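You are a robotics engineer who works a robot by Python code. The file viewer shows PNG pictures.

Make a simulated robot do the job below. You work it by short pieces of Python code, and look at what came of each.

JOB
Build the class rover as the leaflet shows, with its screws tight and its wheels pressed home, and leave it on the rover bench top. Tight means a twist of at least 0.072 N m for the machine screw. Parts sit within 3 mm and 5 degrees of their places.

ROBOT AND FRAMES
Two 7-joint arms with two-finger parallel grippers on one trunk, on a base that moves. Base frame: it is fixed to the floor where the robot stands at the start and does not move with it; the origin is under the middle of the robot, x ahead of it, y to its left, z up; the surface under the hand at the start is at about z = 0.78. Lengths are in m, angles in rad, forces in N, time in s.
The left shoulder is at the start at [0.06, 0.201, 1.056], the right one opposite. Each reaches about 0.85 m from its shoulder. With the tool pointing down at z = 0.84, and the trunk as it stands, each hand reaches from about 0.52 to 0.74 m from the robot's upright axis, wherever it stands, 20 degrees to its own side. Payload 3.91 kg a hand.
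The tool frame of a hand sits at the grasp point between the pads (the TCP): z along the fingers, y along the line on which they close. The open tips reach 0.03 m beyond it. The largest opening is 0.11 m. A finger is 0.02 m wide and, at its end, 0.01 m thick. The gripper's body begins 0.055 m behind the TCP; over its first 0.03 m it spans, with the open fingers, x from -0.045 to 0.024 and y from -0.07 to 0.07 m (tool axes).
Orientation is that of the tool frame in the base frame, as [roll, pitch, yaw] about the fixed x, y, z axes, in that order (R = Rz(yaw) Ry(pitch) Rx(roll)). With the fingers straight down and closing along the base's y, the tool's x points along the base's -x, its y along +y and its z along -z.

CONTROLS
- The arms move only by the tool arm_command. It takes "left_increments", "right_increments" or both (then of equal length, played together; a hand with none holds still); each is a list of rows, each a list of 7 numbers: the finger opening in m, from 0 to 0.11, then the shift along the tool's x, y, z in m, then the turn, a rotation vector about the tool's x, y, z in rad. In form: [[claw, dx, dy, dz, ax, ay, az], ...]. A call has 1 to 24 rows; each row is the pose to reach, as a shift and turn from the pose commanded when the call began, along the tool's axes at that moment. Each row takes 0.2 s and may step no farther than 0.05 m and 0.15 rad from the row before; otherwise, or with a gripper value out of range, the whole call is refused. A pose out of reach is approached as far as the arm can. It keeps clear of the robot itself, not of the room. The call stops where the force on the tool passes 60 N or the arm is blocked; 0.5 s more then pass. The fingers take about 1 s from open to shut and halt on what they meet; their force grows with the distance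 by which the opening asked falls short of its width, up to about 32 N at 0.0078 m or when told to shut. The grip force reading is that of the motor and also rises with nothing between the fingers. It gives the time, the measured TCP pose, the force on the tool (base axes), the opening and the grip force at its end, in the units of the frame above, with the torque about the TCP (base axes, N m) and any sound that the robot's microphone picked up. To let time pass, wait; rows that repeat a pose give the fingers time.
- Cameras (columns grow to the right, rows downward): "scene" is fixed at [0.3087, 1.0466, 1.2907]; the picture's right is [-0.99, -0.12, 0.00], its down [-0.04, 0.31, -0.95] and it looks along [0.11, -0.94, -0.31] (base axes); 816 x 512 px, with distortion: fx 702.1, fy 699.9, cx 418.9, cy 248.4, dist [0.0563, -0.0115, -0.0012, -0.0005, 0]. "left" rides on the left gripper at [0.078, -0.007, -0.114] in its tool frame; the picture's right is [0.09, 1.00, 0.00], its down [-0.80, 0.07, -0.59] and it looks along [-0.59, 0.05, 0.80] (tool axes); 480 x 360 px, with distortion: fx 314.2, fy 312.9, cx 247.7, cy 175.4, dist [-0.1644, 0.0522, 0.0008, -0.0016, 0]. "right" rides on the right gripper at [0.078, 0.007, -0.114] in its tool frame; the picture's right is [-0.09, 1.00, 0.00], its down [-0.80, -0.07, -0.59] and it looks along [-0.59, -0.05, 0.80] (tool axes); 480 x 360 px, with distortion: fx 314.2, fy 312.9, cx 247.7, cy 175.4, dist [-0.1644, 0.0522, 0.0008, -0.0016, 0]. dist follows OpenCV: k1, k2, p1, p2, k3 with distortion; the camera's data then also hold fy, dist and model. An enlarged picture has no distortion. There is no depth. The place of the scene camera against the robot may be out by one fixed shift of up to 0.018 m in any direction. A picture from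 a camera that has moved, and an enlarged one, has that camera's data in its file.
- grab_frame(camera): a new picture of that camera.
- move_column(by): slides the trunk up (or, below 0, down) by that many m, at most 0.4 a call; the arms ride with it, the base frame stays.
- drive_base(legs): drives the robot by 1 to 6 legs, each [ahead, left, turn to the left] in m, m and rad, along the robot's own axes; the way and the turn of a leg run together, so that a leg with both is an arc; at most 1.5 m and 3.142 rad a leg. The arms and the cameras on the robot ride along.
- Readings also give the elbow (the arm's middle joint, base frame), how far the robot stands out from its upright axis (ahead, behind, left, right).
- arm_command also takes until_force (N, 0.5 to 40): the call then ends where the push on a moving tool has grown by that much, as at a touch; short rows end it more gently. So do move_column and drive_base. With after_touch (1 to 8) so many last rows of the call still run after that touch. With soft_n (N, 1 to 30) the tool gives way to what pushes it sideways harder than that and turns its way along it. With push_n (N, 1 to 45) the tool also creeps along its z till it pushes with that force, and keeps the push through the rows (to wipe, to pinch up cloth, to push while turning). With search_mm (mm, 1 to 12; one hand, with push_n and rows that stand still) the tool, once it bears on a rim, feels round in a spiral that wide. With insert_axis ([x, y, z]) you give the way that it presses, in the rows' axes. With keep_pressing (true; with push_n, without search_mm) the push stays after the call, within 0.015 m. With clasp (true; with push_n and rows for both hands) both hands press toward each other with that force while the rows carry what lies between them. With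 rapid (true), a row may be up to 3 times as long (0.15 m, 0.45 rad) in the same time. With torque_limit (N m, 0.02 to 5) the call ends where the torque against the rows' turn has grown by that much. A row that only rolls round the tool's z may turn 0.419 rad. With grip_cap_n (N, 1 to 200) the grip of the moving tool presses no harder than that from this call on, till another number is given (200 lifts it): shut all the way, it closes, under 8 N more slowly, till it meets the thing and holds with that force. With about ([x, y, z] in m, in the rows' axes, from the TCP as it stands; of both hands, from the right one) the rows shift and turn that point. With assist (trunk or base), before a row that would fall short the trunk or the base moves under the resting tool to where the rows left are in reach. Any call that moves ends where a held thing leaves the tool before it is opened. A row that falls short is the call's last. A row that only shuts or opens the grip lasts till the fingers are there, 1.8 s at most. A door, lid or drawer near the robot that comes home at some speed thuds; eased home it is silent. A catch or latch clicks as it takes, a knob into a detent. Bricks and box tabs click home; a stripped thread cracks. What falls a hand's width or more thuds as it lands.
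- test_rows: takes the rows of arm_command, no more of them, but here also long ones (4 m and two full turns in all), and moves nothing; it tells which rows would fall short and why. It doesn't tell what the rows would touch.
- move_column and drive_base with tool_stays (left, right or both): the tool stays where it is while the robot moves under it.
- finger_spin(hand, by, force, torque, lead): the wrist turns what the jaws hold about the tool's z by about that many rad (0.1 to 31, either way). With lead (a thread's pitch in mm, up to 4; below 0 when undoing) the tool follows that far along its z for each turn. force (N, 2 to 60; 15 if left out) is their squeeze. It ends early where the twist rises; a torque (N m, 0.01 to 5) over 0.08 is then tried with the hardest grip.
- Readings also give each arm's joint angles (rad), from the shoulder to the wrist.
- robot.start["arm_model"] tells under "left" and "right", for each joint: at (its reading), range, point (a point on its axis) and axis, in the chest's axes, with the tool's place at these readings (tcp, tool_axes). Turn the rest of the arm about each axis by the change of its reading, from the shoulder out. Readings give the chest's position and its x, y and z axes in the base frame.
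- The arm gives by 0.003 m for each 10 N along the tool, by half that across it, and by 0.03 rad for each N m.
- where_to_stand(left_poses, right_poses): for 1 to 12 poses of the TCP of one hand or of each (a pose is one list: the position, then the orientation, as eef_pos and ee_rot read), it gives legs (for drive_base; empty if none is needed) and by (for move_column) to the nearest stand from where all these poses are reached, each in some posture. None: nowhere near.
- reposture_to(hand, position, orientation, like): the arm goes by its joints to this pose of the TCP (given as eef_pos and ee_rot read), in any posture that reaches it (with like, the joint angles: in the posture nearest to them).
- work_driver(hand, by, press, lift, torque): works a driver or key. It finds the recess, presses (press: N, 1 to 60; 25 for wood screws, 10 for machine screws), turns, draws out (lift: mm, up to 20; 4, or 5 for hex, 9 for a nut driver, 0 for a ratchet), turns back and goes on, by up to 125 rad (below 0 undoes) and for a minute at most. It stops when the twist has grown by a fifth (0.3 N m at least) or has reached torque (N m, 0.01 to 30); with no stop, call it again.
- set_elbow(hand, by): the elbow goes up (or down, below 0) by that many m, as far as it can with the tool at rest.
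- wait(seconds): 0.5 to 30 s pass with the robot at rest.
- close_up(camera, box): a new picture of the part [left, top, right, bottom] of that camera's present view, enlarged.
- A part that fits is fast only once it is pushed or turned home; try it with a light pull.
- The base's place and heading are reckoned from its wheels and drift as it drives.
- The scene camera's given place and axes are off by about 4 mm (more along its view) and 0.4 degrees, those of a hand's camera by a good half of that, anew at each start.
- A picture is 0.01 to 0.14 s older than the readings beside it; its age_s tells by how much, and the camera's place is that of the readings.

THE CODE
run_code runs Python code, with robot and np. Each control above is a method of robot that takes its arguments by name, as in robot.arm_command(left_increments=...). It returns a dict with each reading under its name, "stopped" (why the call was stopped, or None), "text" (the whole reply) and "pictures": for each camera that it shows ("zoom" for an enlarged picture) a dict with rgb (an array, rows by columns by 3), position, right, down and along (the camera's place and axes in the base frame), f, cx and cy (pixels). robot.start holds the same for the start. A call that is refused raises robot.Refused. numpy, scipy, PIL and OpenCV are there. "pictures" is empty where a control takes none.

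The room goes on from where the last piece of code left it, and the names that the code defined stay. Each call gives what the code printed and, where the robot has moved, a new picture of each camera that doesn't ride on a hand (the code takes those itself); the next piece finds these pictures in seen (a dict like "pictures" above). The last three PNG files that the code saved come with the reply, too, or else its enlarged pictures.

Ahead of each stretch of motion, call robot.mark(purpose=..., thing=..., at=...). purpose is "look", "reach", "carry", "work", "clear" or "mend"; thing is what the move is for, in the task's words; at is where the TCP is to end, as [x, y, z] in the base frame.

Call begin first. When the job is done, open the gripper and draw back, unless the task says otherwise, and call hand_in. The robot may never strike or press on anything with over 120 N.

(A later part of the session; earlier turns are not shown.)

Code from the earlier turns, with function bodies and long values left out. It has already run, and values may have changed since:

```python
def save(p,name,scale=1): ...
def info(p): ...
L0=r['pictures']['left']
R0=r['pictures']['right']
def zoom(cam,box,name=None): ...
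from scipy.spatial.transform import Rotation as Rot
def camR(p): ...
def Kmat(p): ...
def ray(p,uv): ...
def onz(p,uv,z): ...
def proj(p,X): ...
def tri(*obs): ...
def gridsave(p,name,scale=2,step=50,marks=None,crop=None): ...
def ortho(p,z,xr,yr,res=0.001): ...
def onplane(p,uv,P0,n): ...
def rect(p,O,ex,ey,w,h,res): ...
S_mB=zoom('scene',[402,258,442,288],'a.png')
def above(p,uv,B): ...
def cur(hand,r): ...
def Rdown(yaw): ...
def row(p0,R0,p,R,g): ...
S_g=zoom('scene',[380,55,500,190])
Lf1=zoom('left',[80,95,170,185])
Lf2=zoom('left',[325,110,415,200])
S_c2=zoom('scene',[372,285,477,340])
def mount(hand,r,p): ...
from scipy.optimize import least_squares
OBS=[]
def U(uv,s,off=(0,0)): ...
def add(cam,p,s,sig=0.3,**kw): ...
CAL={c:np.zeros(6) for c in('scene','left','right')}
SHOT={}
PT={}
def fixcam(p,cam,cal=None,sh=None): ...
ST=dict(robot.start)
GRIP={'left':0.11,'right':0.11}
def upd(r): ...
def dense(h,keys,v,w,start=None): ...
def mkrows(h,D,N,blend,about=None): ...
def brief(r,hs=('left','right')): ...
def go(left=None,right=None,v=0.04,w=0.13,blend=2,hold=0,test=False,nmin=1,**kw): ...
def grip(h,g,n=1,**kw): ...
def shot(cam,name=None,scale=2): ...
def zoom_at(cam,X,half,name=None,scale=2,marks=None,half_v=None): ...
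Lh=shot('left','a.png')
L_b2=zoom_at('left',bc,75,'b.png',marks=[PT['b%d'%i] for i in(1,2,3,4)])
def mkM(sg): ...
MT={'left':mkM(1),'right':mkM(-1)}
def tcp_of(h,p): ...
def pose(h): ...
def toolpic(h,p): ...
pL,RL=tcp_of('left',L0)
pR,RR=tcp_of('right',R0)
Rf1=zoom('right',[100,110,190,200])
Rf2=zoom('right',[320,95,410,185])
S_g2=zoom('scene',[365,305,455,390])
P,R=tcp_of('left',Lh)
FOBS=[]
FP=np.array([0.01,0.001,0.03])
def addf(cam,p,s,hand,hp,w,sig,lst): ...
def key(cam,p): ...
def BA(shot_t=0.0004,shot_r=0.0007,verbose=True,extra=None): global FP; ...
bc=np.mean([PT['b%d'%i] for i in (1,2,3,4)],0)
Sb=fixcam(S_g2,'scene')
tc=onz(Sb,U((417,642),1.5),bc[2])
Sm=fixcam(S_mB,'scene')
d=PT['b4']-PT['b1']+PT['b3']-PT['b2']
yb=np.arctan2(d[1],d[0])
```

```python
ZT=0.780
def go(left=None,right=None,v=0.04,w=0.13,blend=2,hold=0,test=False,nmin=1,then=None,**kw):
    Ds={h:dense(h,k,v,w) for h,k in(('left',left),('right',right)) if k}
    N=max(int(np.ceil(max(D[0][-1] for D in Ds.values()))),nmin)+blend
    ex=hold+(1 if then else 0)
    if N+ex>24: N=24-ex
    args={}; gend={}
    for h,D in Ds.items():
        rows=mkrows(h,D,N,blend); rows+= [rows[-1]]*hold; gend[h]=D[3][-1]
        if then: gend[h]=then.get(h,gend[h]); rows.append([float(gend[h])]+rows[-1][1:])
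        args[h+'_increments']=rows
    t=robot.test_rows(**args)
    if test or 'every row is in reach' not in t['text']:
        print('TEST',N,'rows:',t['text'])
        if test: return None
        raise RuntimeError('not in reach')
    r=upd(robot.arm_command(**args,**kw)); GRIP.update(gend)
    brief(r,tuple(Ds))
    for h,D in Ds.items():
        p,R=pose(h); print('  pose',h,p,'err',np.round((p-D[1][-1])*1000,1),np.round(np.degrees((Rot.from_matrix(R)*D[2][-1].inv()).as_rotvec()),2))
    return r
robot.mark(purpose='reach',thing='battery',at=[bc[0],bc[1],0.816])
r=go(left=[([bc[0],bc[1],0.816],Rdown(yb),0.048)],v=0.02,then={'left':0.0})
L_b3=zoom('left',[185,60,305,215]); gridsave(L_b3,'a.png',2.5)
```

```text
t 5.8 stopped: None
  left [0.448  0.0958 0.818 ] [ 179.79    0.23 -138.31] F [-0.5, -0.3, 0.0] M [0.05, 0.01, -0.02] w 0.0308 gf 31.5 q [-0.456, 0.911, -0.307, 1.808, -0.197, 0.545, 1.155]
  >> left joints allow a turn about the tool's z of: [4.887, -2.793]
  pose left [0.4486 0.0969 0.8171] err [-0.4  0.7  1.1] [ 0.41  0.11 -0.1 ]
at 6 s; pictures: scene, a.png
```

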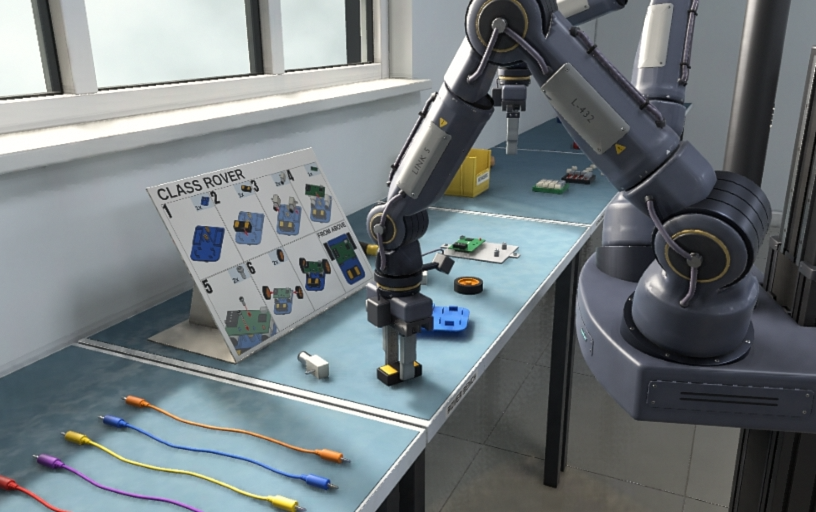

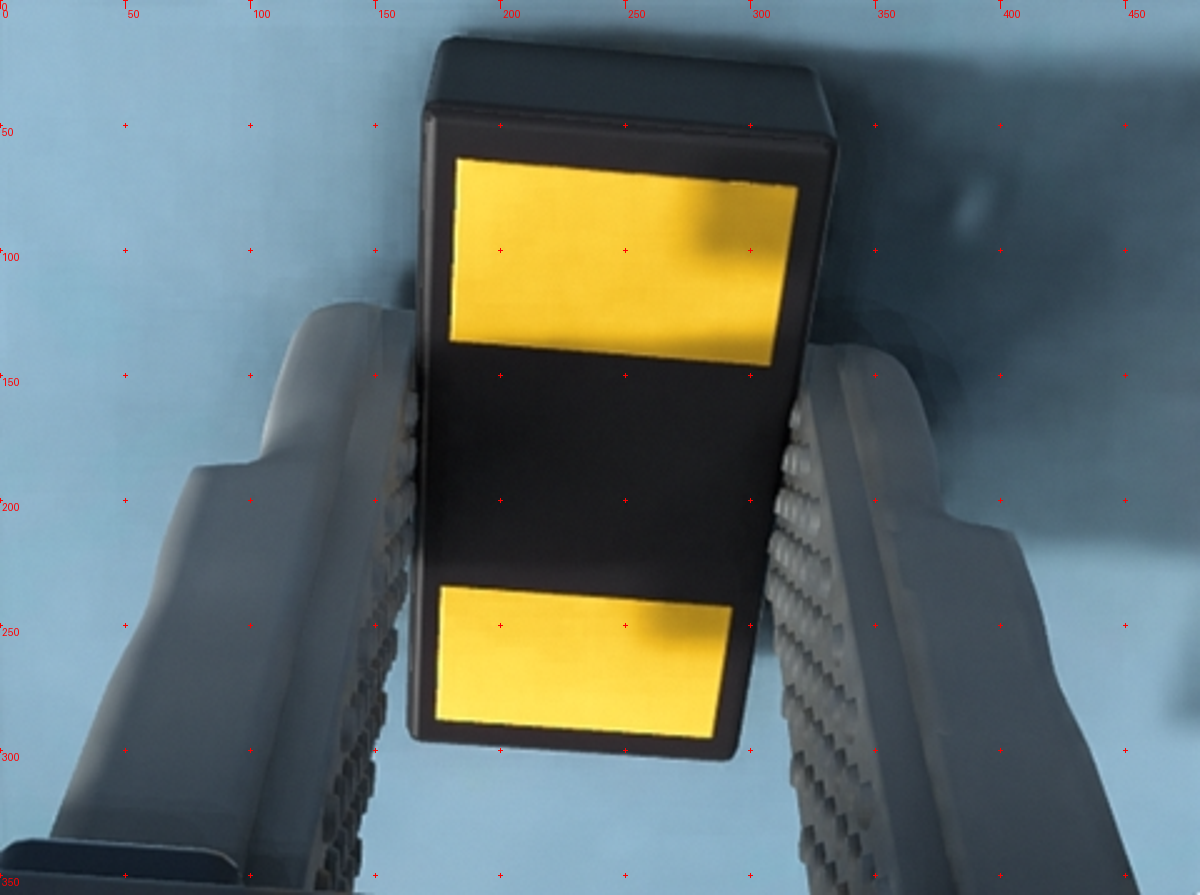

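```python
def tcam(h,p): return fixcam(toolpic(h,p),h,None,np.zeros(6))
P,R=pose('left'); zt=(R.T@(bc-P))[2]
q=np.array([onz(tcam('left',L_b3),U(u,2.5),zt) for u in[(457,158),(798,186),(713,739),(435,719)]]); print(q*1000,q.mean(0)*1000)
bat_t=q.mean(0)
Sc=fixcam(S_c2,'scene')
zp=np.mean([above(Sc,U((176,578),1.6),PT['kLfo'])[2],above(Sc,U((688,602),1.6),PT['kLno'])[2]]); print('plate',zp,[PT[k] for k in('kLfo','kLno','kRfo','kRno')])
for nm,u in dict(Lend1=(904,569),Lend2=(1019,574),Rend1=(955,385),Rend2=(1065,390),fL=(840,547),nL=(1091,558),fR=(878,421),nR=(1121,432)).items(): print(nm,onz(Sc,U(u,1.6),zp))
ex=sum(PT[a]-PT[b] for a,b in[('kLfo','kLno'),('kLfi','kLni'),('kRfo','kRno'),('kRfi','kRni')]); yc=np.arctan2(ex[1],ex[0]); print(np.degrees(yc))
ex=np.array([np.cos(yc),np.sin(yc),0]); ey=np.array([-np.sin(yc),np.cos(yc),0])
bp=PT['pf']-0.0922*ex; print(bp)
robot.mark(purpose='carry',thing='battery',at=[bp[0],bp[1],0.834])
r=go(left=[([P[0],P[1],0.865],None),([bp[0],bp[1]+0.03,0.875],Rdown(yc+np.pi/2)),([bp[0],bp[1],0.862],None)])
Lh2=shot('left','a.png')
L_t=zoom('left',[110,0,350,180]); gridsave(L_t,'b.png',2.5)
```

```text
[[ 27.7911 -13.0267  19.2389]
 [ 28.0028  12.8826  19.2389]
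 [-26.0897  13.1292  19.2389]
 [-26.1411 -13.0341  19.2389]] [ 0.8908 -0.0122 19.2389]
plate 0.7968250357785629 [array([ 0.4941, -0.0494,  0.8019]), array([ 0.4234, -0.0474,  0.803 ]), array([ 0.4915, -0.1464,  0.8018]), array([ 0.4206, -0.144 ,  0.803 ])]
Lend1 [ 0.3952 -0.0631  0.7968]
Lend2 [ 0.3795 -0.0634  0.7968]
Rend1 [ 0.3934 -0.1281  0.7968]
Rend2 [ 0.3776 -0.1282  0.7968]
fL [ 0.4046 -0.0694  0.7968]
nL [ 0.37   -0.0699  0.7968]
fR [ 0.4033 -0.1137  0.7968]
nR [ 0.3686 -0.114   0.7968]
-1.6672170150200345
[ 0.3844 -0.0948  0.8179]
t 8.4 stopped: None
  left [ 0.3849 -0.0949  0.8641] [179.97  -0.29 -91.5 ] F [0.3, -1.1, -0.1] M [-0.01, 0.0, 0.01] w 0.0308 gf 31.9 q [-1.026, 1.044, -0.436, 1.667, 0.188, 0.728, 2.136]
  >> left joints allow a turn about the tool's z of: [6.109, -1.396]
  pose left [ 0.3844 -0.0959  0.8639] err [ 0.  -1.   1.9] [-0.26 -0.02  0.16]
at 8 s; pictures: scene, a.png, b.png
```

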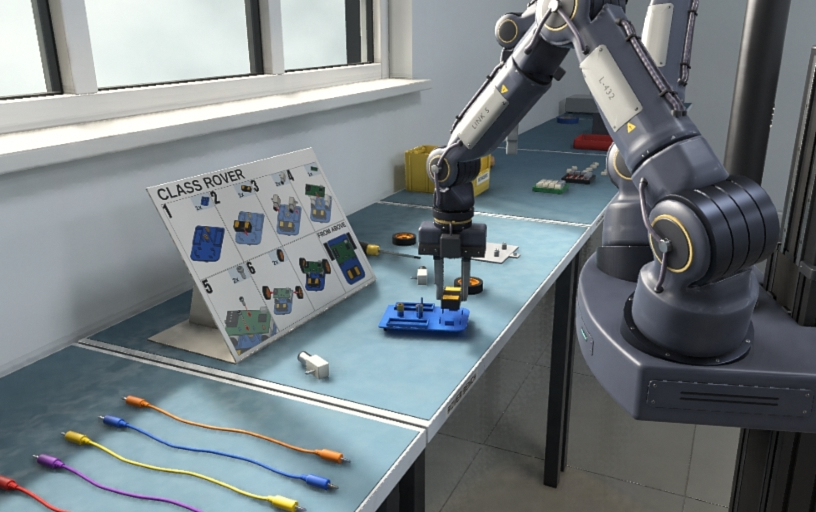

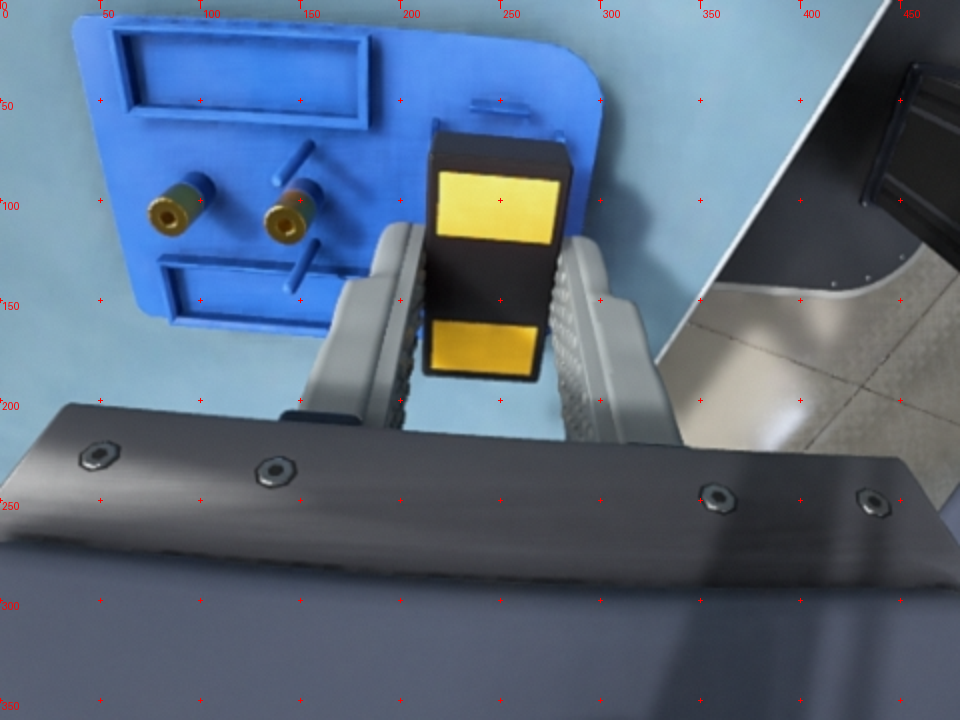

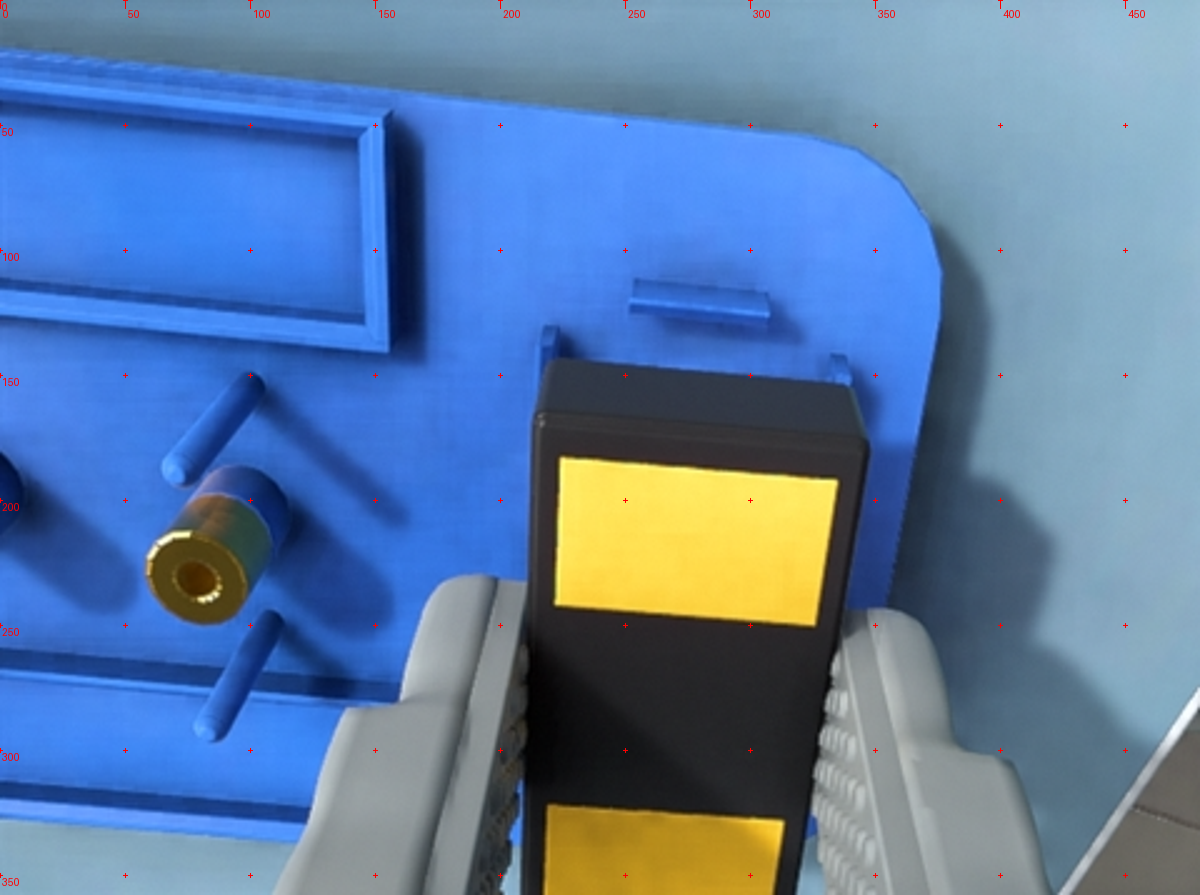

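```python
L_u=zoom('left',[45,5,205,165]); gridsave(L_u,'a.png',2.8)
L_v=zoom('left',[205,35,295,100]); gridsave(L_v,'b.png',2.5)
S_v=zoom('scene',[425,275,485,335]); gridsave(S_v,'c.png',1.5)
```

```text
at 8 s; pictures: a.png, b.png, c.png
```

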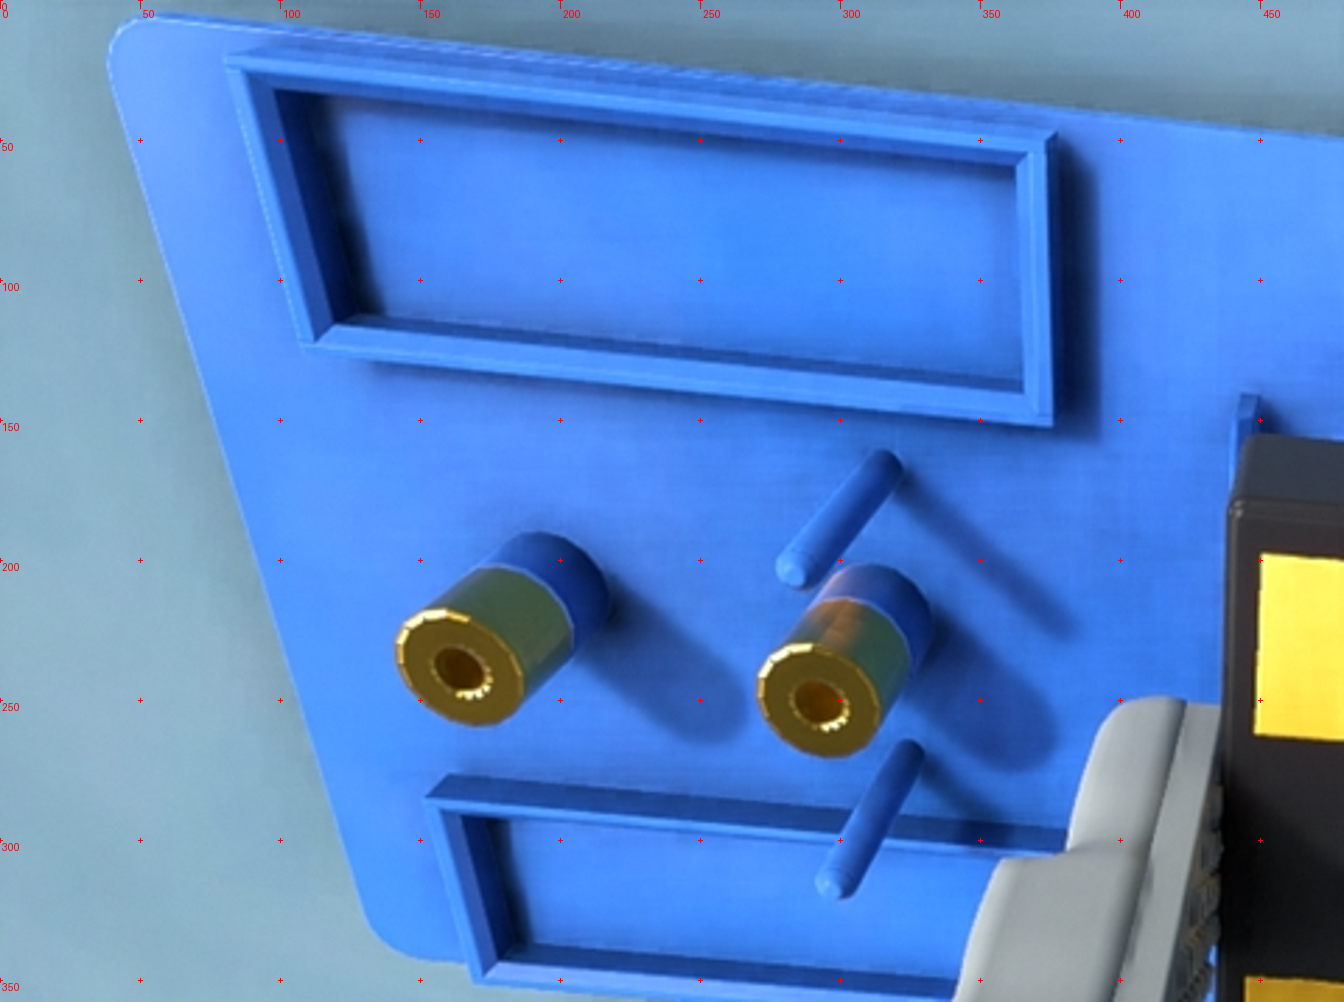

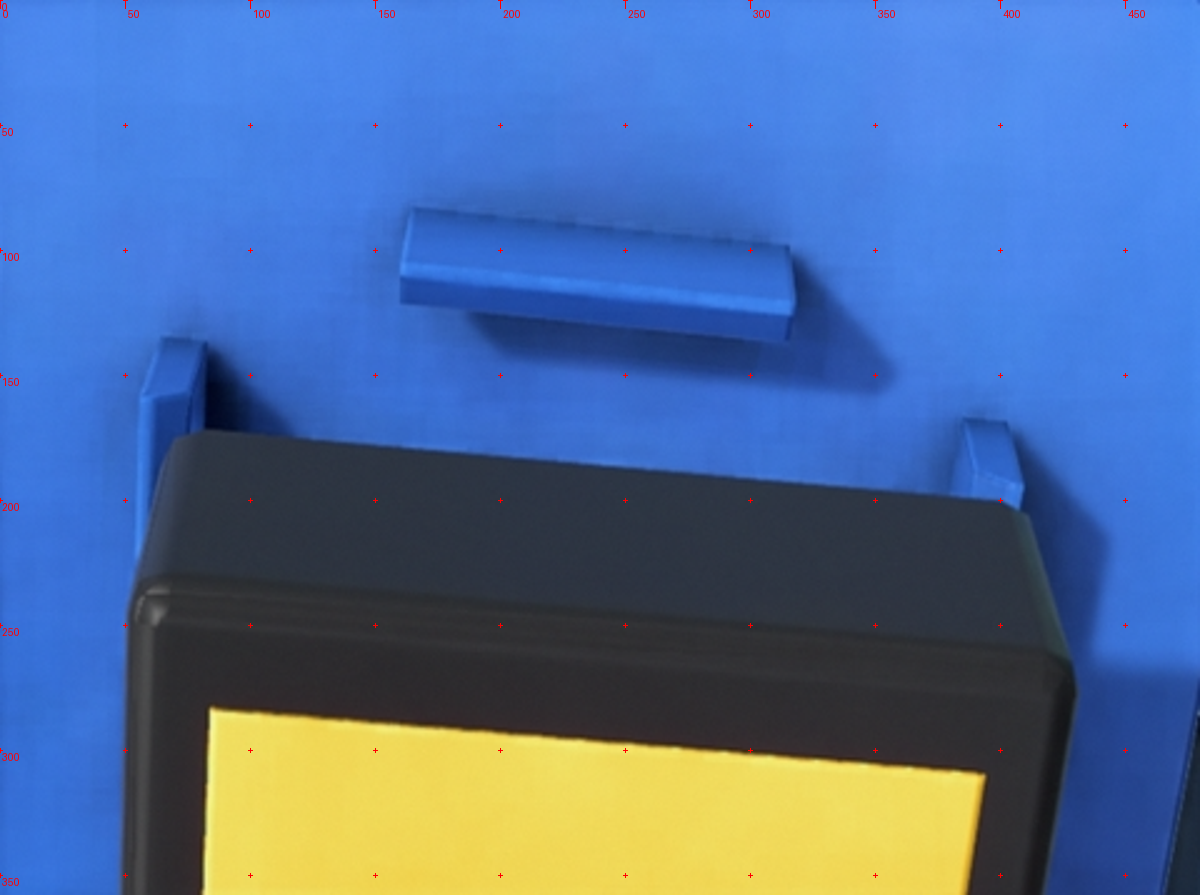

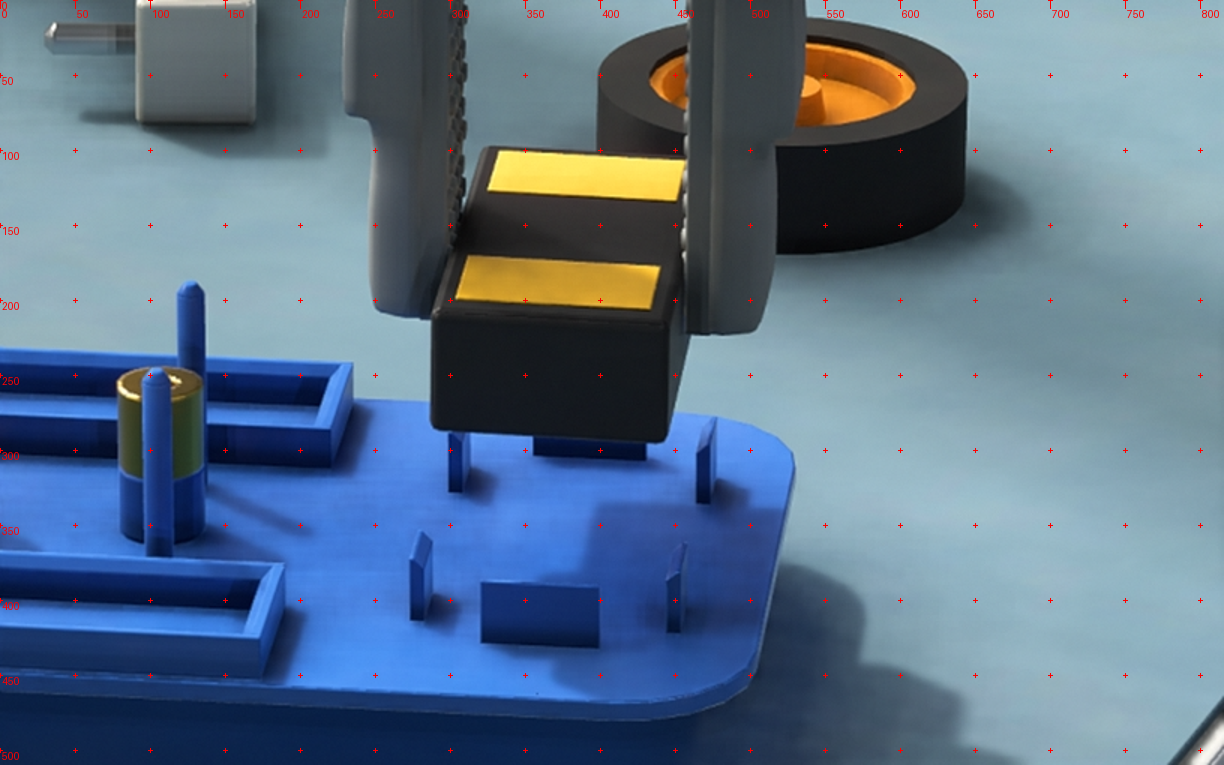

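```python
add('left',L_u,2.8,0.2,pf=(460,668),pn=(819,701),pinR=(790,571),pinL=(831,887),kRfo=(226,66),kRno=(1049,147),kRni=(1053,427),kRfi=(302,349),kLfi=(427,798),kLfo=(473,983))
add('left',L_v,2.5,0.2,tR1=(400,272),tR2=(797,311),h1=(209,707),h2=(986,773))
add('scene',S_c2,1.6,0.4,tR1=(955,324),tR2=(1066,328))
add('scene',S_v,1.5,0.3,h1=(499,151),pinL=(157,370),pinR=(191,284),kRno=(353,362),kRni=(333,429),kLni=(285,563),kLno=(261,638))
BA()
for k in('pf','pn','pinL','pinR','kLfo','kLno','kLfi','kLni','kRfo','kRno','kRfi','kRni','tR1','tR2','h1'): print(k,PT[k])
ex=sum(PT[a]-PT[b] for a,b in[('kLfo','kLno'),('kLfi','kLni'),('kRfo','kRno'),('kRfi','kRni')]); ex/=np.linalg.norm(ex); yc=np.arctan2(ex[1],ex[0]); print(np.degrees(yc),ex)
ey=sum(PT['kL'+a]-PT['kR'+a] for a in('fo','no','fi','ni')); ey/=np.linalg.norm(ey); print(ey,ex@ey)
ey-=ex*(ex@ey); ez=np.cross(ex,ey); RC=np.array([ex,ey,ez]).T
OC=np.mean([PT[k] for k in PT if k[0]=='k'],0)
for k in('pf','pn','pinL','pinR','kLfo','kLno','kLfi','kLni','kRfo','kRno','kRfi','kRni','tR1','tR2'): print(k,np.round(RC.T@(PT[k]-OC)*1000,1))
Lv=fixcam(L_v,'left')
for u in[(162,337),(207,341),(962,419),(1007,420),(412,207),(790,245),(400,303),(790,342)]: print(u,np.round(RC.T@(onplane(Lv,U(u,2.5),OC-0.0055*ez,ez)-OC)*1000,1))
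Lu=fixcam(L_u,'left')
for u in[(274,89),(1016,166),(1024,394),(335,323)]: print('inner',u,np.round(RC.T@(onplane(Lu,U(u,2.8),OC-0.002*ez,ez)-OC)*1000,1))
q=np.array([onz(tcam('left',L_b3),U(u,2.5),zt) for u in[(457,158),(798,186),(713,739),(435,719)]]); print(q*1000,q.mean(0)*1000)
q2=np.array([onz(tcam('left',L_v),U(u,2.5),zt) for u in[(209,707),(986,773)]]); print(q2*1000)
```

```text
scene [ 2.9 -4.8  9.8 -0.5  1.  -1. ]
left [ 1.6 -0.8  3.4 -0.4  0.  -3.7]
right [-0.1 -0.9 -2.3  3.2  1.9 -1. ]
finger [ 9.825   0.9019 29.8535] shots [[-0.0, -0.3, 0.3, -0.3, -0.2, -0.1], [0.7, 0.2, 0.0, 0.0, -0.2, -0.0], [-0.4, 0.0, -0.3, -0.0, 0.2, 0.0], [-0.2, 0.2, -0.1, 0.3, 0.3, -0.1], [0.0, -0.1, 0.1, -0.1, -0.1, 0.1]]
rms 0.5024884459309165 big [('scene', 'b3', [-1.2, 0.2]), ('left', 'kRfo', [0.8, -0.1]), ('left', 'f-11', [0.1, -0.4])]
pf [ 0.476  -0.0977  0.8179]
pn [ 0.442  -0.0966  0.818 ]
pinL [ 0.4407 -0.0808  0.8267]
pinR [ 0.4399 -0.1129  0.8266]
kLfo [ 0.4937 -0.0495  0.8019]
kLno [ 0.4228 -0.0475  0.8029]
kLfi [ 0.4927 -0.0742  0.8017]
kLni [ 0.4222 -0.0724  0.8029]
kRfo [ 0.4906 -0.1457  0.8023]
kRno [ 0.4198 -0.1441  0.803 ]
kRfi [ 0.4915 -0.1218  0.8017]
kRni [ 0.4206 -0.1196  0.8029]
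tR1 [ 0.3927 -0.1281  0.8064]
tR2 [ 0.3766 -0.1278  0.8068]
h1 [ 0.3976 -0.1237  0.8443]
-1.5503113814626714 [ 0.9995 -0.0271 -0.0147]
[ 0.0305  0.9995 -0.0017] 0.0034611383060824197
pf [19.1 -0.3 15.7]
pn [-15.   -0.2  15.4]
pinL [-16.8  15.6  24.1]
pinR [-16.8 -16.5  23.9]
kLfo [35.6 48.3  0. ]
kLno [-35.3  48.4   0. ]
kLfi [35.4 23.6 -0.1]
kLni [-35.2  23.5   0. ]
kRfo [ 35.2 -47.9   0.3]
kRno [-35.6 -48.2   0. ]
kRfi [ 35.5 -24.   -0.2]
kRni [-35.5 -23.7  -0.1]
tR1 [-63.2 -33.    3. ]
tR2 [-79.3 -33.1   3.1]
(162, 337) [-53.  -27.1  -5.5]
(207, 341) [-54.9 -27.1  -5.5]
(962, 419) [-87.5 -27.   -5.5]
(1007, 420) [-89.5 -27.2  -5.5]
(412, 207) [-63.3 -33.4  -5.5]
(790, 245) [-79.3 -33.4  -5.5]
(400, 303) [-63.  -29.5  -5.5]
(790, 342) [-79.8 -29.5  -5.5]
inner (274, 89) [ 32.9 -45.9  -2. ]
inner (1016, 166) [-32.4 -46.   -2. ]
inner (1024, 394) [-32.3 -26.   -2. ]
inner (335, 323) [ 32.9 -26.3  -2. ]
[[ 27.7942 -13.0677  19.2389]
 [ 28.0018  12.866   19.2389]
 [-26.0857  13.1044  19.2389]
 [-26.1273 -13.0689  19.2389]] [ 0.8958 -0.0415 19.2389]
[[ 27.7758 -13.031   19.2389]
 [ 27.9083  12.977   19.2389]]
at 8 s; pictures: none, as the robot has not moved
```

```python
bat_t=np.array([0.0009,0,0.0367])
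Rt=RC@Rdown(np.pi/2); Pt=OC+RC@[-0.0712,0,-0.0055]-Rt@bat_t; print(Pt)
robot.mark(purpose='carry',thing='battery',at=Pt.tolist())
r=go(left=[(Pt+ez*0.016,Rt),(Pt-ez*0.003,None,None,0.003)],v=0.005,blend=1,until_force=8)
S_v=zoom('scene',[425,285,485,335]); gridsave(S_v,'a.png',1.2)
L_v=zoom('left',[175,50,325,165]); gridsave(L_v,'b.png',2)
```

```text
[ 0.3861 -0.094   0.8347]
t 10.7 stopped: stopped in row 9 (left hand): the force on the tool changed by as much as was asked; the commanded pose now lies on the row's line, as far along as the tool got
  left [ 0.3873 -0.0932  0.8431] [179.39  -0.34 -91.62] F [-0.8, -0.6, 1.4] M [0.02, -0.04, 0.03] w 0.0308 gf 32.1 q [-0.984, 1.084, -0.405, 1.66, 0.178, 0.689, 2.136]
  >> left joints allow a turn about the tool's z of: [6.109, -1.396] | stopped in row 9 (left hand): the force on the tool changed by as much as was asked; the commanded pose now lies on the row's line, as far along as the tool got
  pose left [ 0.3862 -0.0949  0.8434] err [ 0.1 -0.9 11.7] [-0.3  -0.31  0.07]
at 11 s; pictures: scene, a.png, b.png
```

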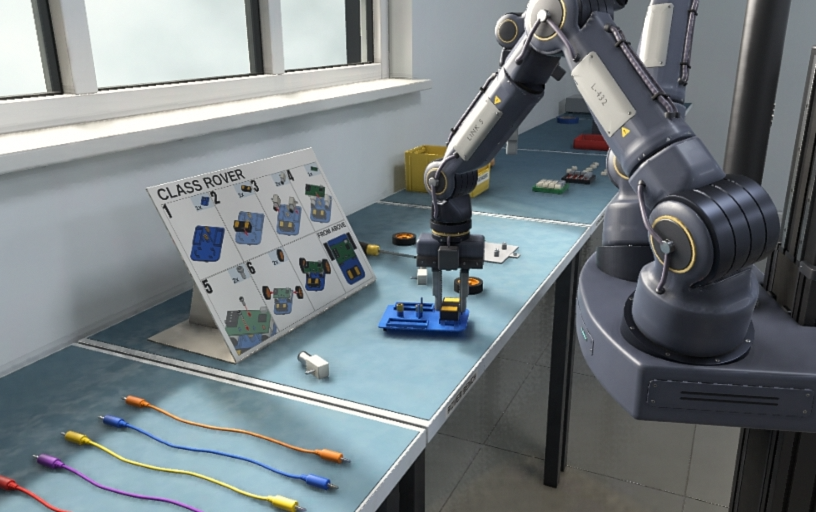

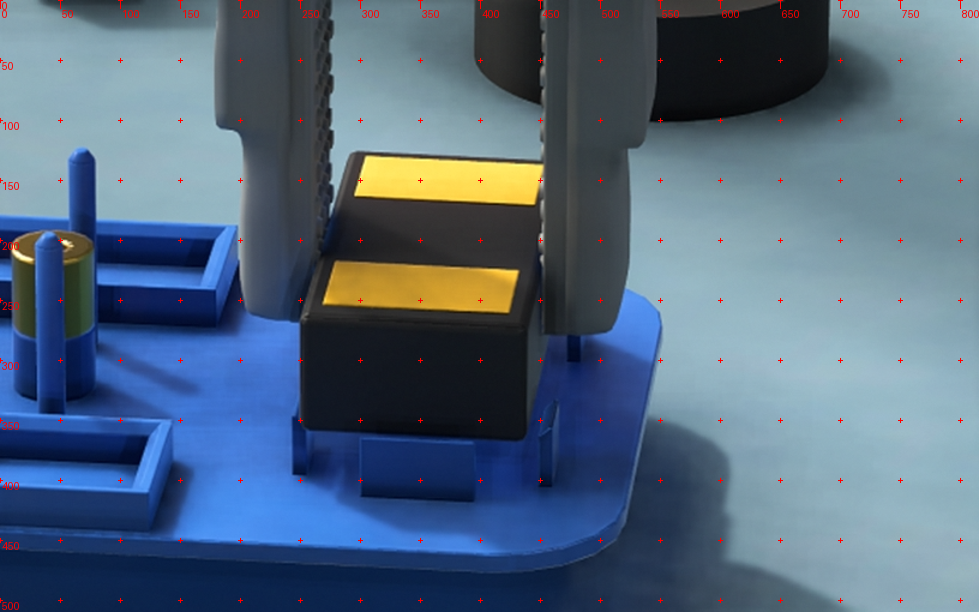

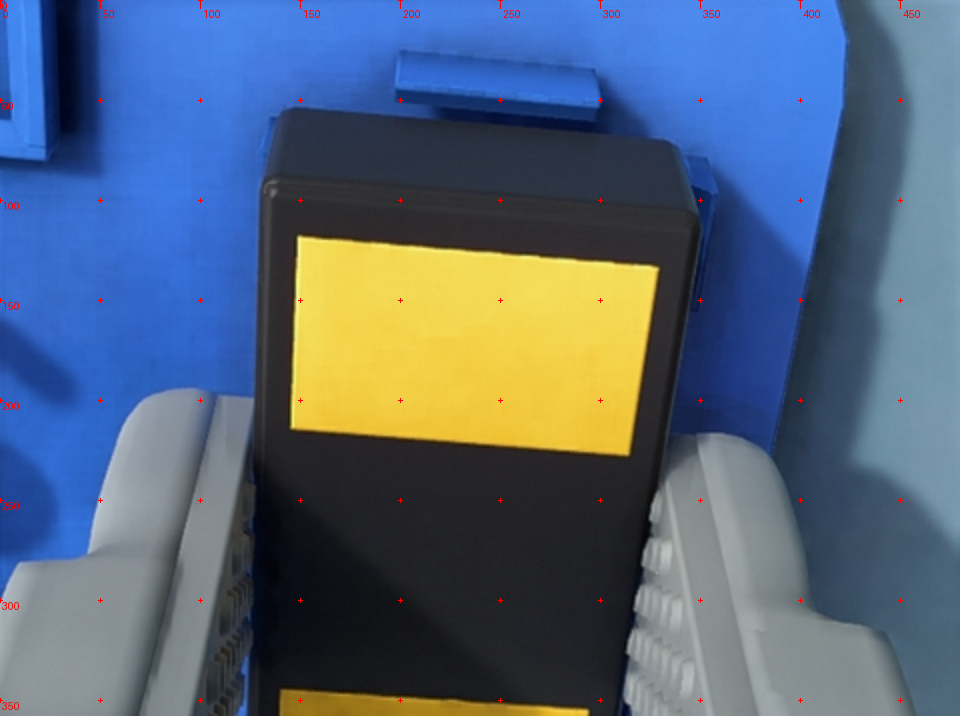

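```python
def toC(X): return np.round((np.array(X)-OC)@RC*1000,1)
Lv=fixcam(L_v,'left',None,np.zeros(6)); P,R=pose('left')
print('tab',[toC(onplane(Lv,U(u,2),OC+0.003*ez,ez)) for u in[(396,87),(601,107)]])
zb=P+R@[0,0,0.0192]
print('yellow',[toC(onplane(Lv,U(u,2),zb,R[:,2])) for u in[(298,236),(659,267)]], 'model centre',toC(P+R@bat_t))
zb=P+R@[0,0,0.0367]
print('bottom edge',[toC(onplane(Lv,U(u,2),zb,R[:,2])) for u in[(290,108),(672,141)]])
print('top edge',[toC(onplane(Lv,U(u,2),P+R@[0,0,0.0200],R[:,2])) for u in[(260,188),(701,222)]])
print('pocket corner',toC(onplane(Lv,U((48,162),2),OC,ez)))
print(np.array([onz(tcam('left',L_v),U(u,2),zt) for u in[(298,236),(659,267)]])*1000)
S_w=zoom('scene',[436,298,466,328]); gridsave(S_w,'a.png',1.5)
L_w=zoom('left',[205,55,295,105]); gridsave(L_w,'b.png',2.5)
```

```text
tab [array([-64. , -33.7,   3. ]), array([-80. , -33.7,   3. ])]
yellow [array([-58.1, -27.9,  20.9]), array([-84. , -28. ,  20.8])] model centre [-71.   -1.1   3.2]
bottom edge [array([-55.9, -31.5,   3.4]), array([-85.8, -31.7,   3.3])]
top edge [array([-55.2, -30.8,  20.1]), array([-86.6, -31.3,  20. ])]
pocket corner [-36.4 -24.3  -0. ]
[[ 27.7784 -12.9935  19.2389]
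 [ 27.8859  12.9689  19.2389]]
at 11 s; pictures: a.png, b.png
```

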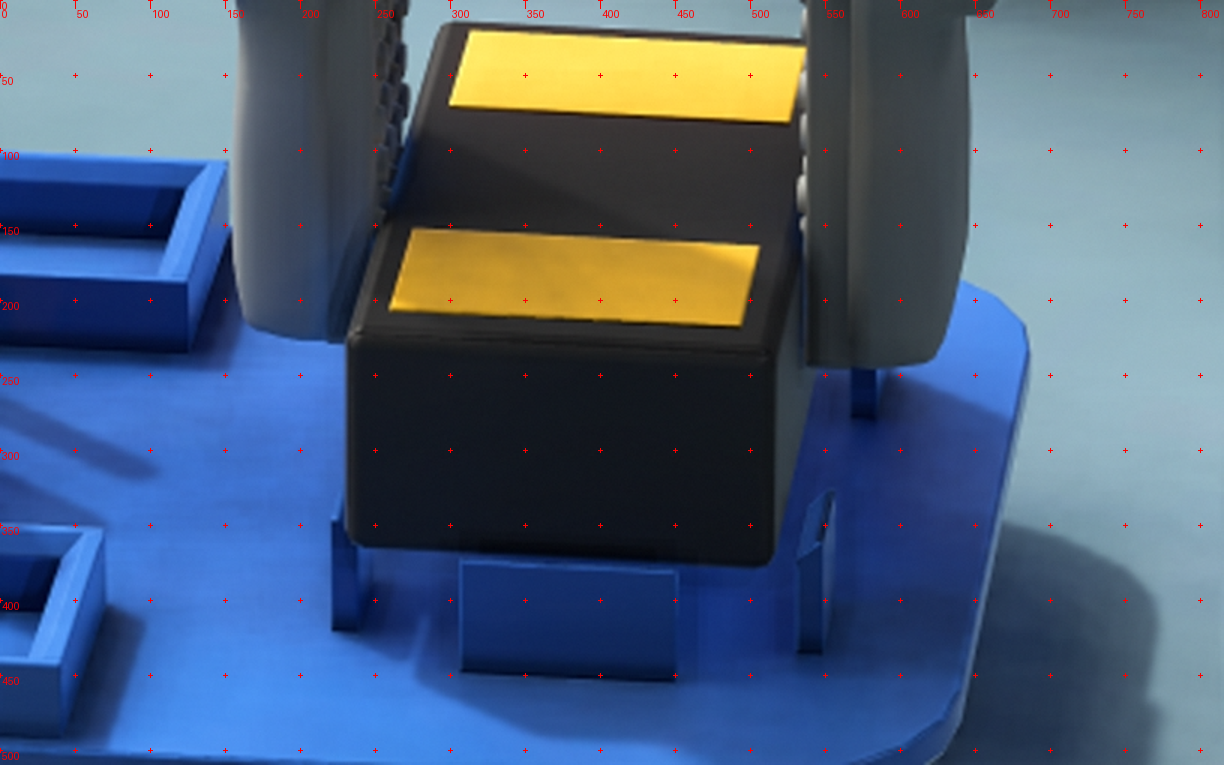

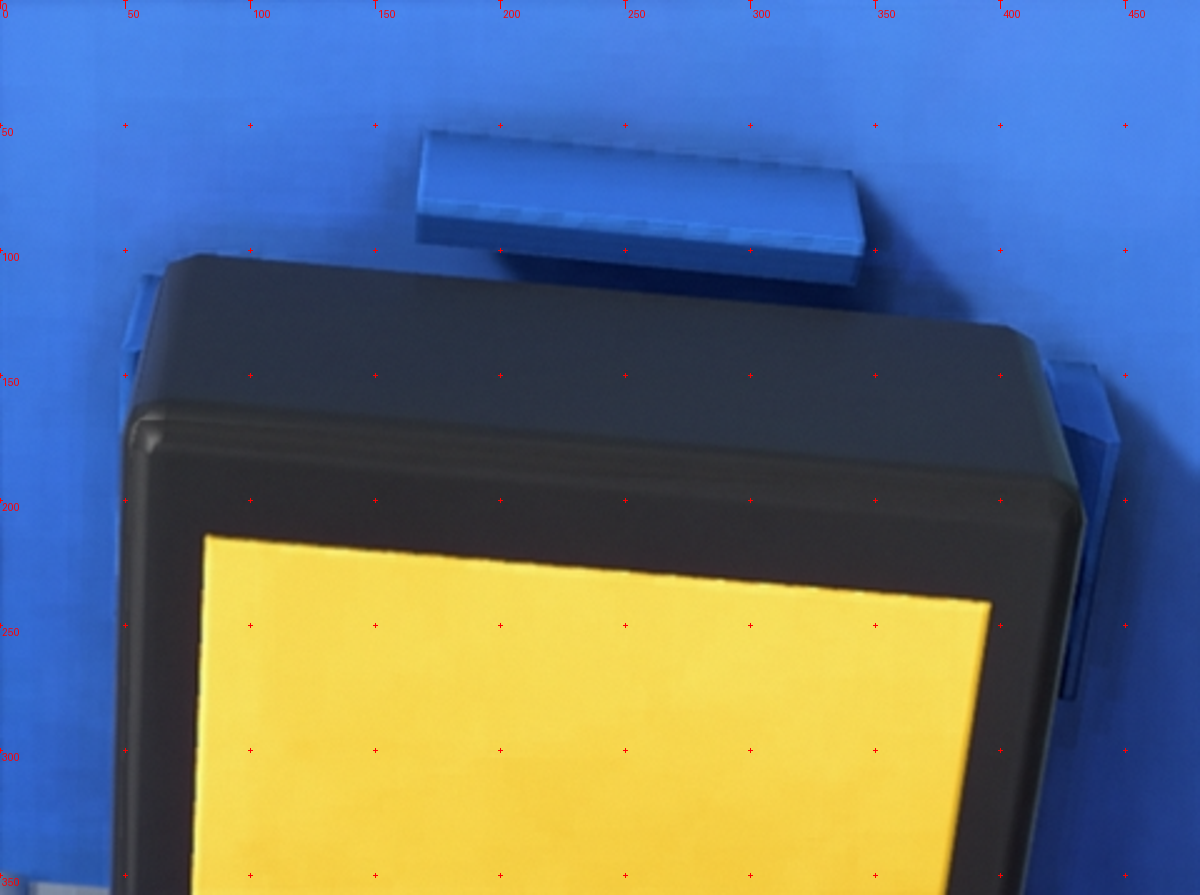

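```python
P,R=pose('left'); sh=RC@[-0.0011,0.0003,0]
r=go(left=[(P+sh+ez*0.0003,R,None,0.001),(P+sh-ez*0.012,None,None,0.002)],v=0.005,blend=1,until_force=10)
P,R=pose('left'); print(toC(P+R@bat_t))
S_w=zoom('scene',[430,295,475,335]); gridsave(S_w,'a.png',1.2)
L_w=zoom('left',[195,55,305,135]); gridsave(L_w,'b.png',2)
```

```text
t 12.8 stopped: stopped in row 8 (left hand): the force on the tool changed by as much as was asked; the commanded pose now lies on the row's line, as far along as the tool got
  left [ 0.3849 -0.0929  0.8394] [179.39  -0.34 -91.62] F [-0.1, -0.1, -0.8] M [-0.04, -0.02, -0.02] w 0.0308 gf 32.2 q [-0.984, 1.091, -0.403, 1.667, 0.182, 0.675, 2.133]
  >> left joints allow a turn about the tool's z of: [6.109, -1.396] | stopped in row 8 (left hand): the force on the tool changed by as much as was asked; the commanded pose now lies on the row's line, as far along as the tool got
  pose left [ 0.3849 -0.0922  0.8381] err [0.  2.3 6.7] [ 0.02 -0.07 -0.14]
[-72.2   1.6  -2.1]
at 13 s; pictures: scene, a.png, b.png
```

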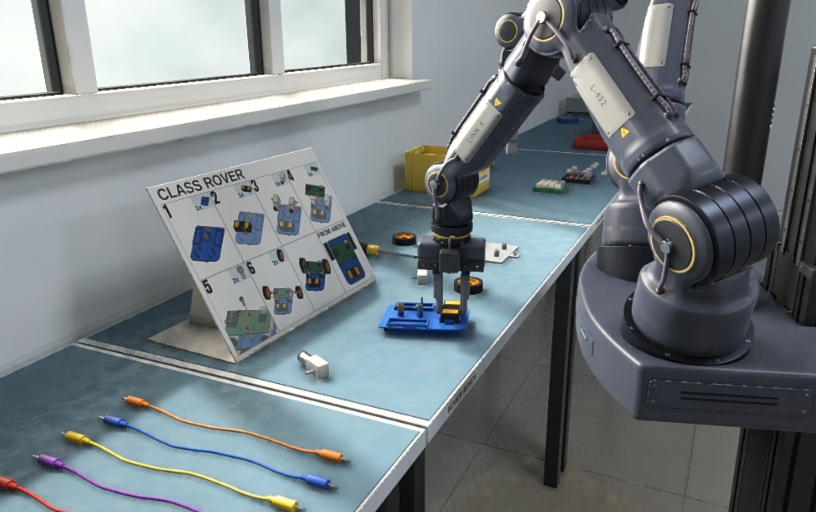

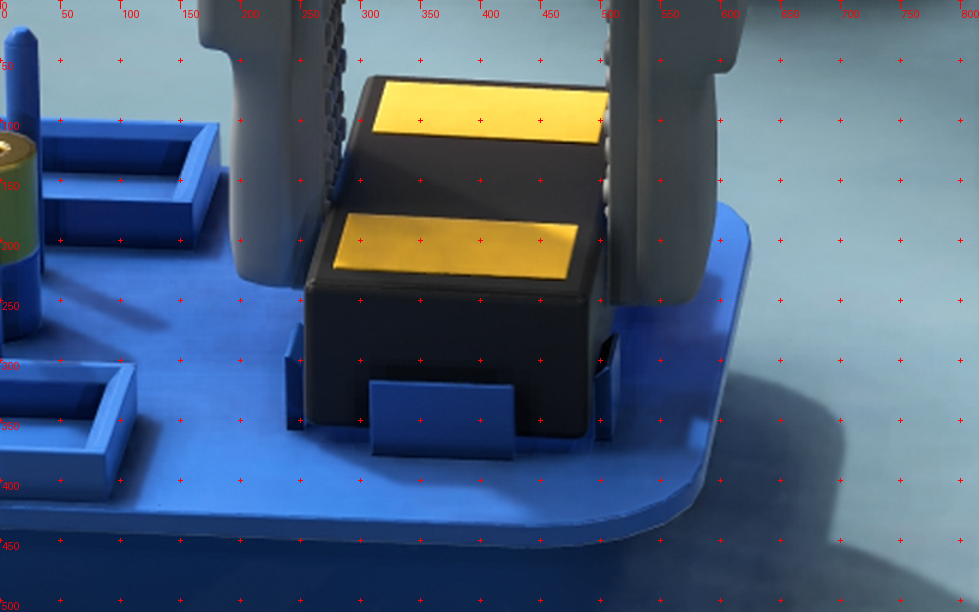

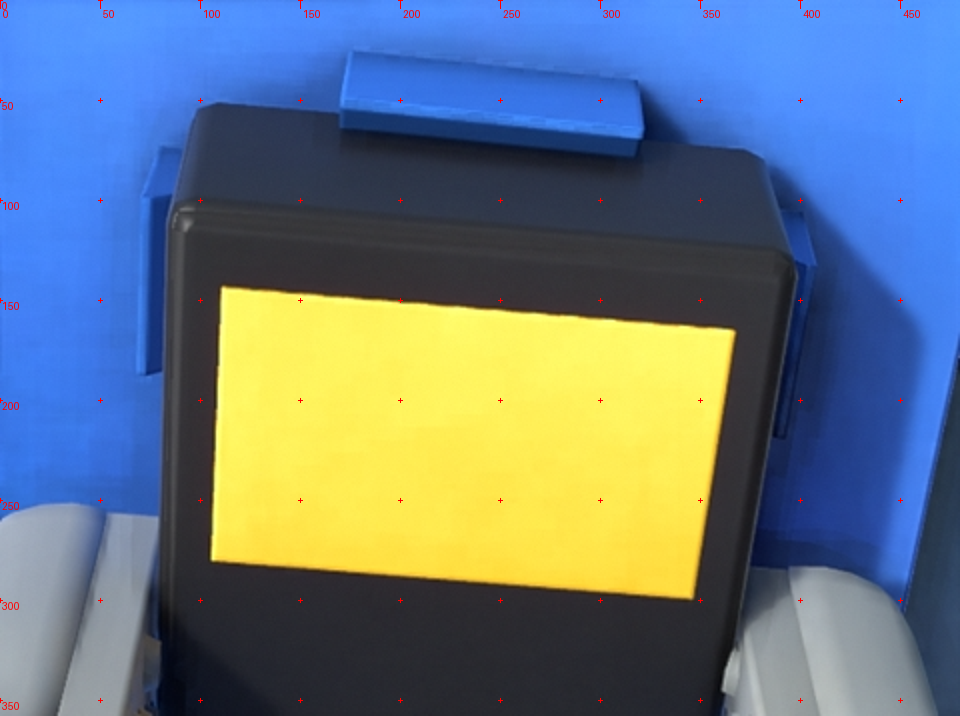

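```python
def rel(h,rows,**kw):
    r=upd(robot.arm_command(**{h+'_increments':rows},**kw)); GRIP[h]=rows[-1][0]; brief(r,(h,)); return r
r=rel('left',[[0,0,0,0.002,0,0,0]]+[[0,0,0,0.0025,0,0,0]]*4,push_n=6)
P,R=pose('left'); print(toC(P+R@bat_t))
S_w=zoom('scene',[430,295,475,335]); gridsave(S_w,'a.png',1.2)
AM=robot.start['arm_model']
def fk_chest(h,q):
    m=AM[h]; T=np.eye(4)
    for a,p,q0,qi in zip(m['axis'],m['point'],m['at'],q):
        a=np.array(a)/np.linalg.norm(a); Rj=Rot.from_rotvec(a*(qi-q0)).as_matrix(); Tj=np.eye(4); Tj[:3,:3]=Rj; Tj[:3,3]=np.array(p)-Rj@p; T=T@Tj
    return T[:3,:3]@m['tcp']+T[:3,3],T[:3,:3]@np.array(m['tool_axes']).T
for q,pc,pe in [([-0.771, 0.74, -0.038, 1.246, -0.234, 1.401, 0.806],[0.4379,-0.0849,1.0868],[0.4388,-0.0862,1.0859]),([-0.482, 0.801, -0.305, 1.827, -0.201, 0.635, 1.152],[0.4471,0.0987,0.8592],[0.4451,0.0986,0.8593]),([-0.456, 0.911, -0.307, 1.808, -0.197, 0.545, 1.155],[0.4486,0.0969,0.8171],[0.448,0.0958,0.818]),([-1.026, 1.044, -0.436, 1.667, 0.188, 0.728, 2.136],[0.3844,-0.0959,0.8639],[0.3849,-0.0949,0.8641]),([-0.984, 1.084, -0.405, 1.66, 0.178, 0.689, 2.136],[0.3862,-0.0949,0.8434],[0.3873,-0.0932,0.8431]),([-0.984, 1.091, -0.403, 1.667, 0.182, 0.675, 2.133],[0.3849,-0.0922,0.8381],[0.3849,-0.0929,0.8394]),(r['left_joint angles'],P,r['left_eef_pos'])]:
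    p,_=fk_chest('left',q); print(p,np.round((np.array(pc)-p)*1000,1),np.round((np.array(pe)-p)*1000,1))
print(r['text'])
```

```text
t 14.0 stopped: None
  left [ 0.3851 -0.0931  0.8363] [179.05  -0.46 -91.67] F [-2.1, -0.2, 5.1] M [-0.01, 0.1, 0.01] w 0.0308 gf 31.9 q [-0.976, 1.1, -0.4, 1.662, 0.183, 0.675, 2.128]
  >> left joints allow a turn about the tool's z of: [6.109, -1.396] | heard: snap
[-71.2   1.3  -5.5]
[ 0.4345 -0.0833  0.0322] [   3.4   -1.6 1054.6] [   4.3   -2.9 1053.7]
[ 0.4437  0.0999 -0.1953] [   3.4   -1.2 1054.5] [   1.4   -1.3 1054.6]
[ 0.4463  0.098  -0.2363] [   2.3   -1.1 1053.4] [   1.7   -2.2 1054.3]
[ 0.3824 -0.0931 -0.191 ] [   2.    -2.8 1054.9] [   2.5   -1.8 1055.1]
[ 0.3847 -0.0915 -0.2117] [   1.5   -3.4 1055.1] [   2.6   -1.7 1054.8]
[ 0.3827 -0.0911 -0.2161] [   2.2   -1.1 1054.2] [   2.2   -1.8 1055.5]
[ 0.3834 -0.0903 -0.2198] [   2.8   -2.2 1054.4] [   1.7   -2.8 1056.1]
t: 14.0
left_eef_pos: [0.3851, -0.0931, 0.8363]
left_ee_rot: [3.125, -0.008, -1.6]
left_contact_force: [-2.1, -0.2, 5.1]
left_mean force: [-1.23, 0.48, 6.26]
left_moment: [-0.01, 0.1, 0.01]
left_grip_width: 0.0308
left_finger_force: 31.9
left_joint angles: [-0.976, 1.1, -0.4, 1.662, 0.183, 0.675, 2.128]
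left_elbow: [0.2287, 0.0209, 1.2864]
right_eef_pos: [0.2891, -0.4403, 1.0658]
right_ee_rot: [3.14, -0.001, -3.141]
right_contact_force: [-0.3, -0.5, 0.8]
right_mean force: [0.16, 0.04, -0.02]
right_moment: [-0.02, 0.01, -0.01]
right_grip_width: 0.11
right_finger_force: 0.0
right_joint angles: [0.569, -0.103, -0.01, 1.841, -0.311, 1.223, -0.497]
right_elbow: [0.0298, -0.298, 1.3769]
left joints allow a turn about the tool's z of: [6.109, -1.396]
trunk travel left (down, up): [-0.501, 0.089]
robot x, y, heading: [-0.0019, -0.0003, 0.0]
stands out: [0.446, 0.287, 0.297, 0.511]
chest position: [0.0015, -0.0019, 1.0561]
chest axes: [[1.0, 0.0, -0.0009], [0.0, 1.0, 0.0013], [0.0009, -0.0013, 1.0]]
heard: snap
at 14 s; pictures: scene, a.png
```

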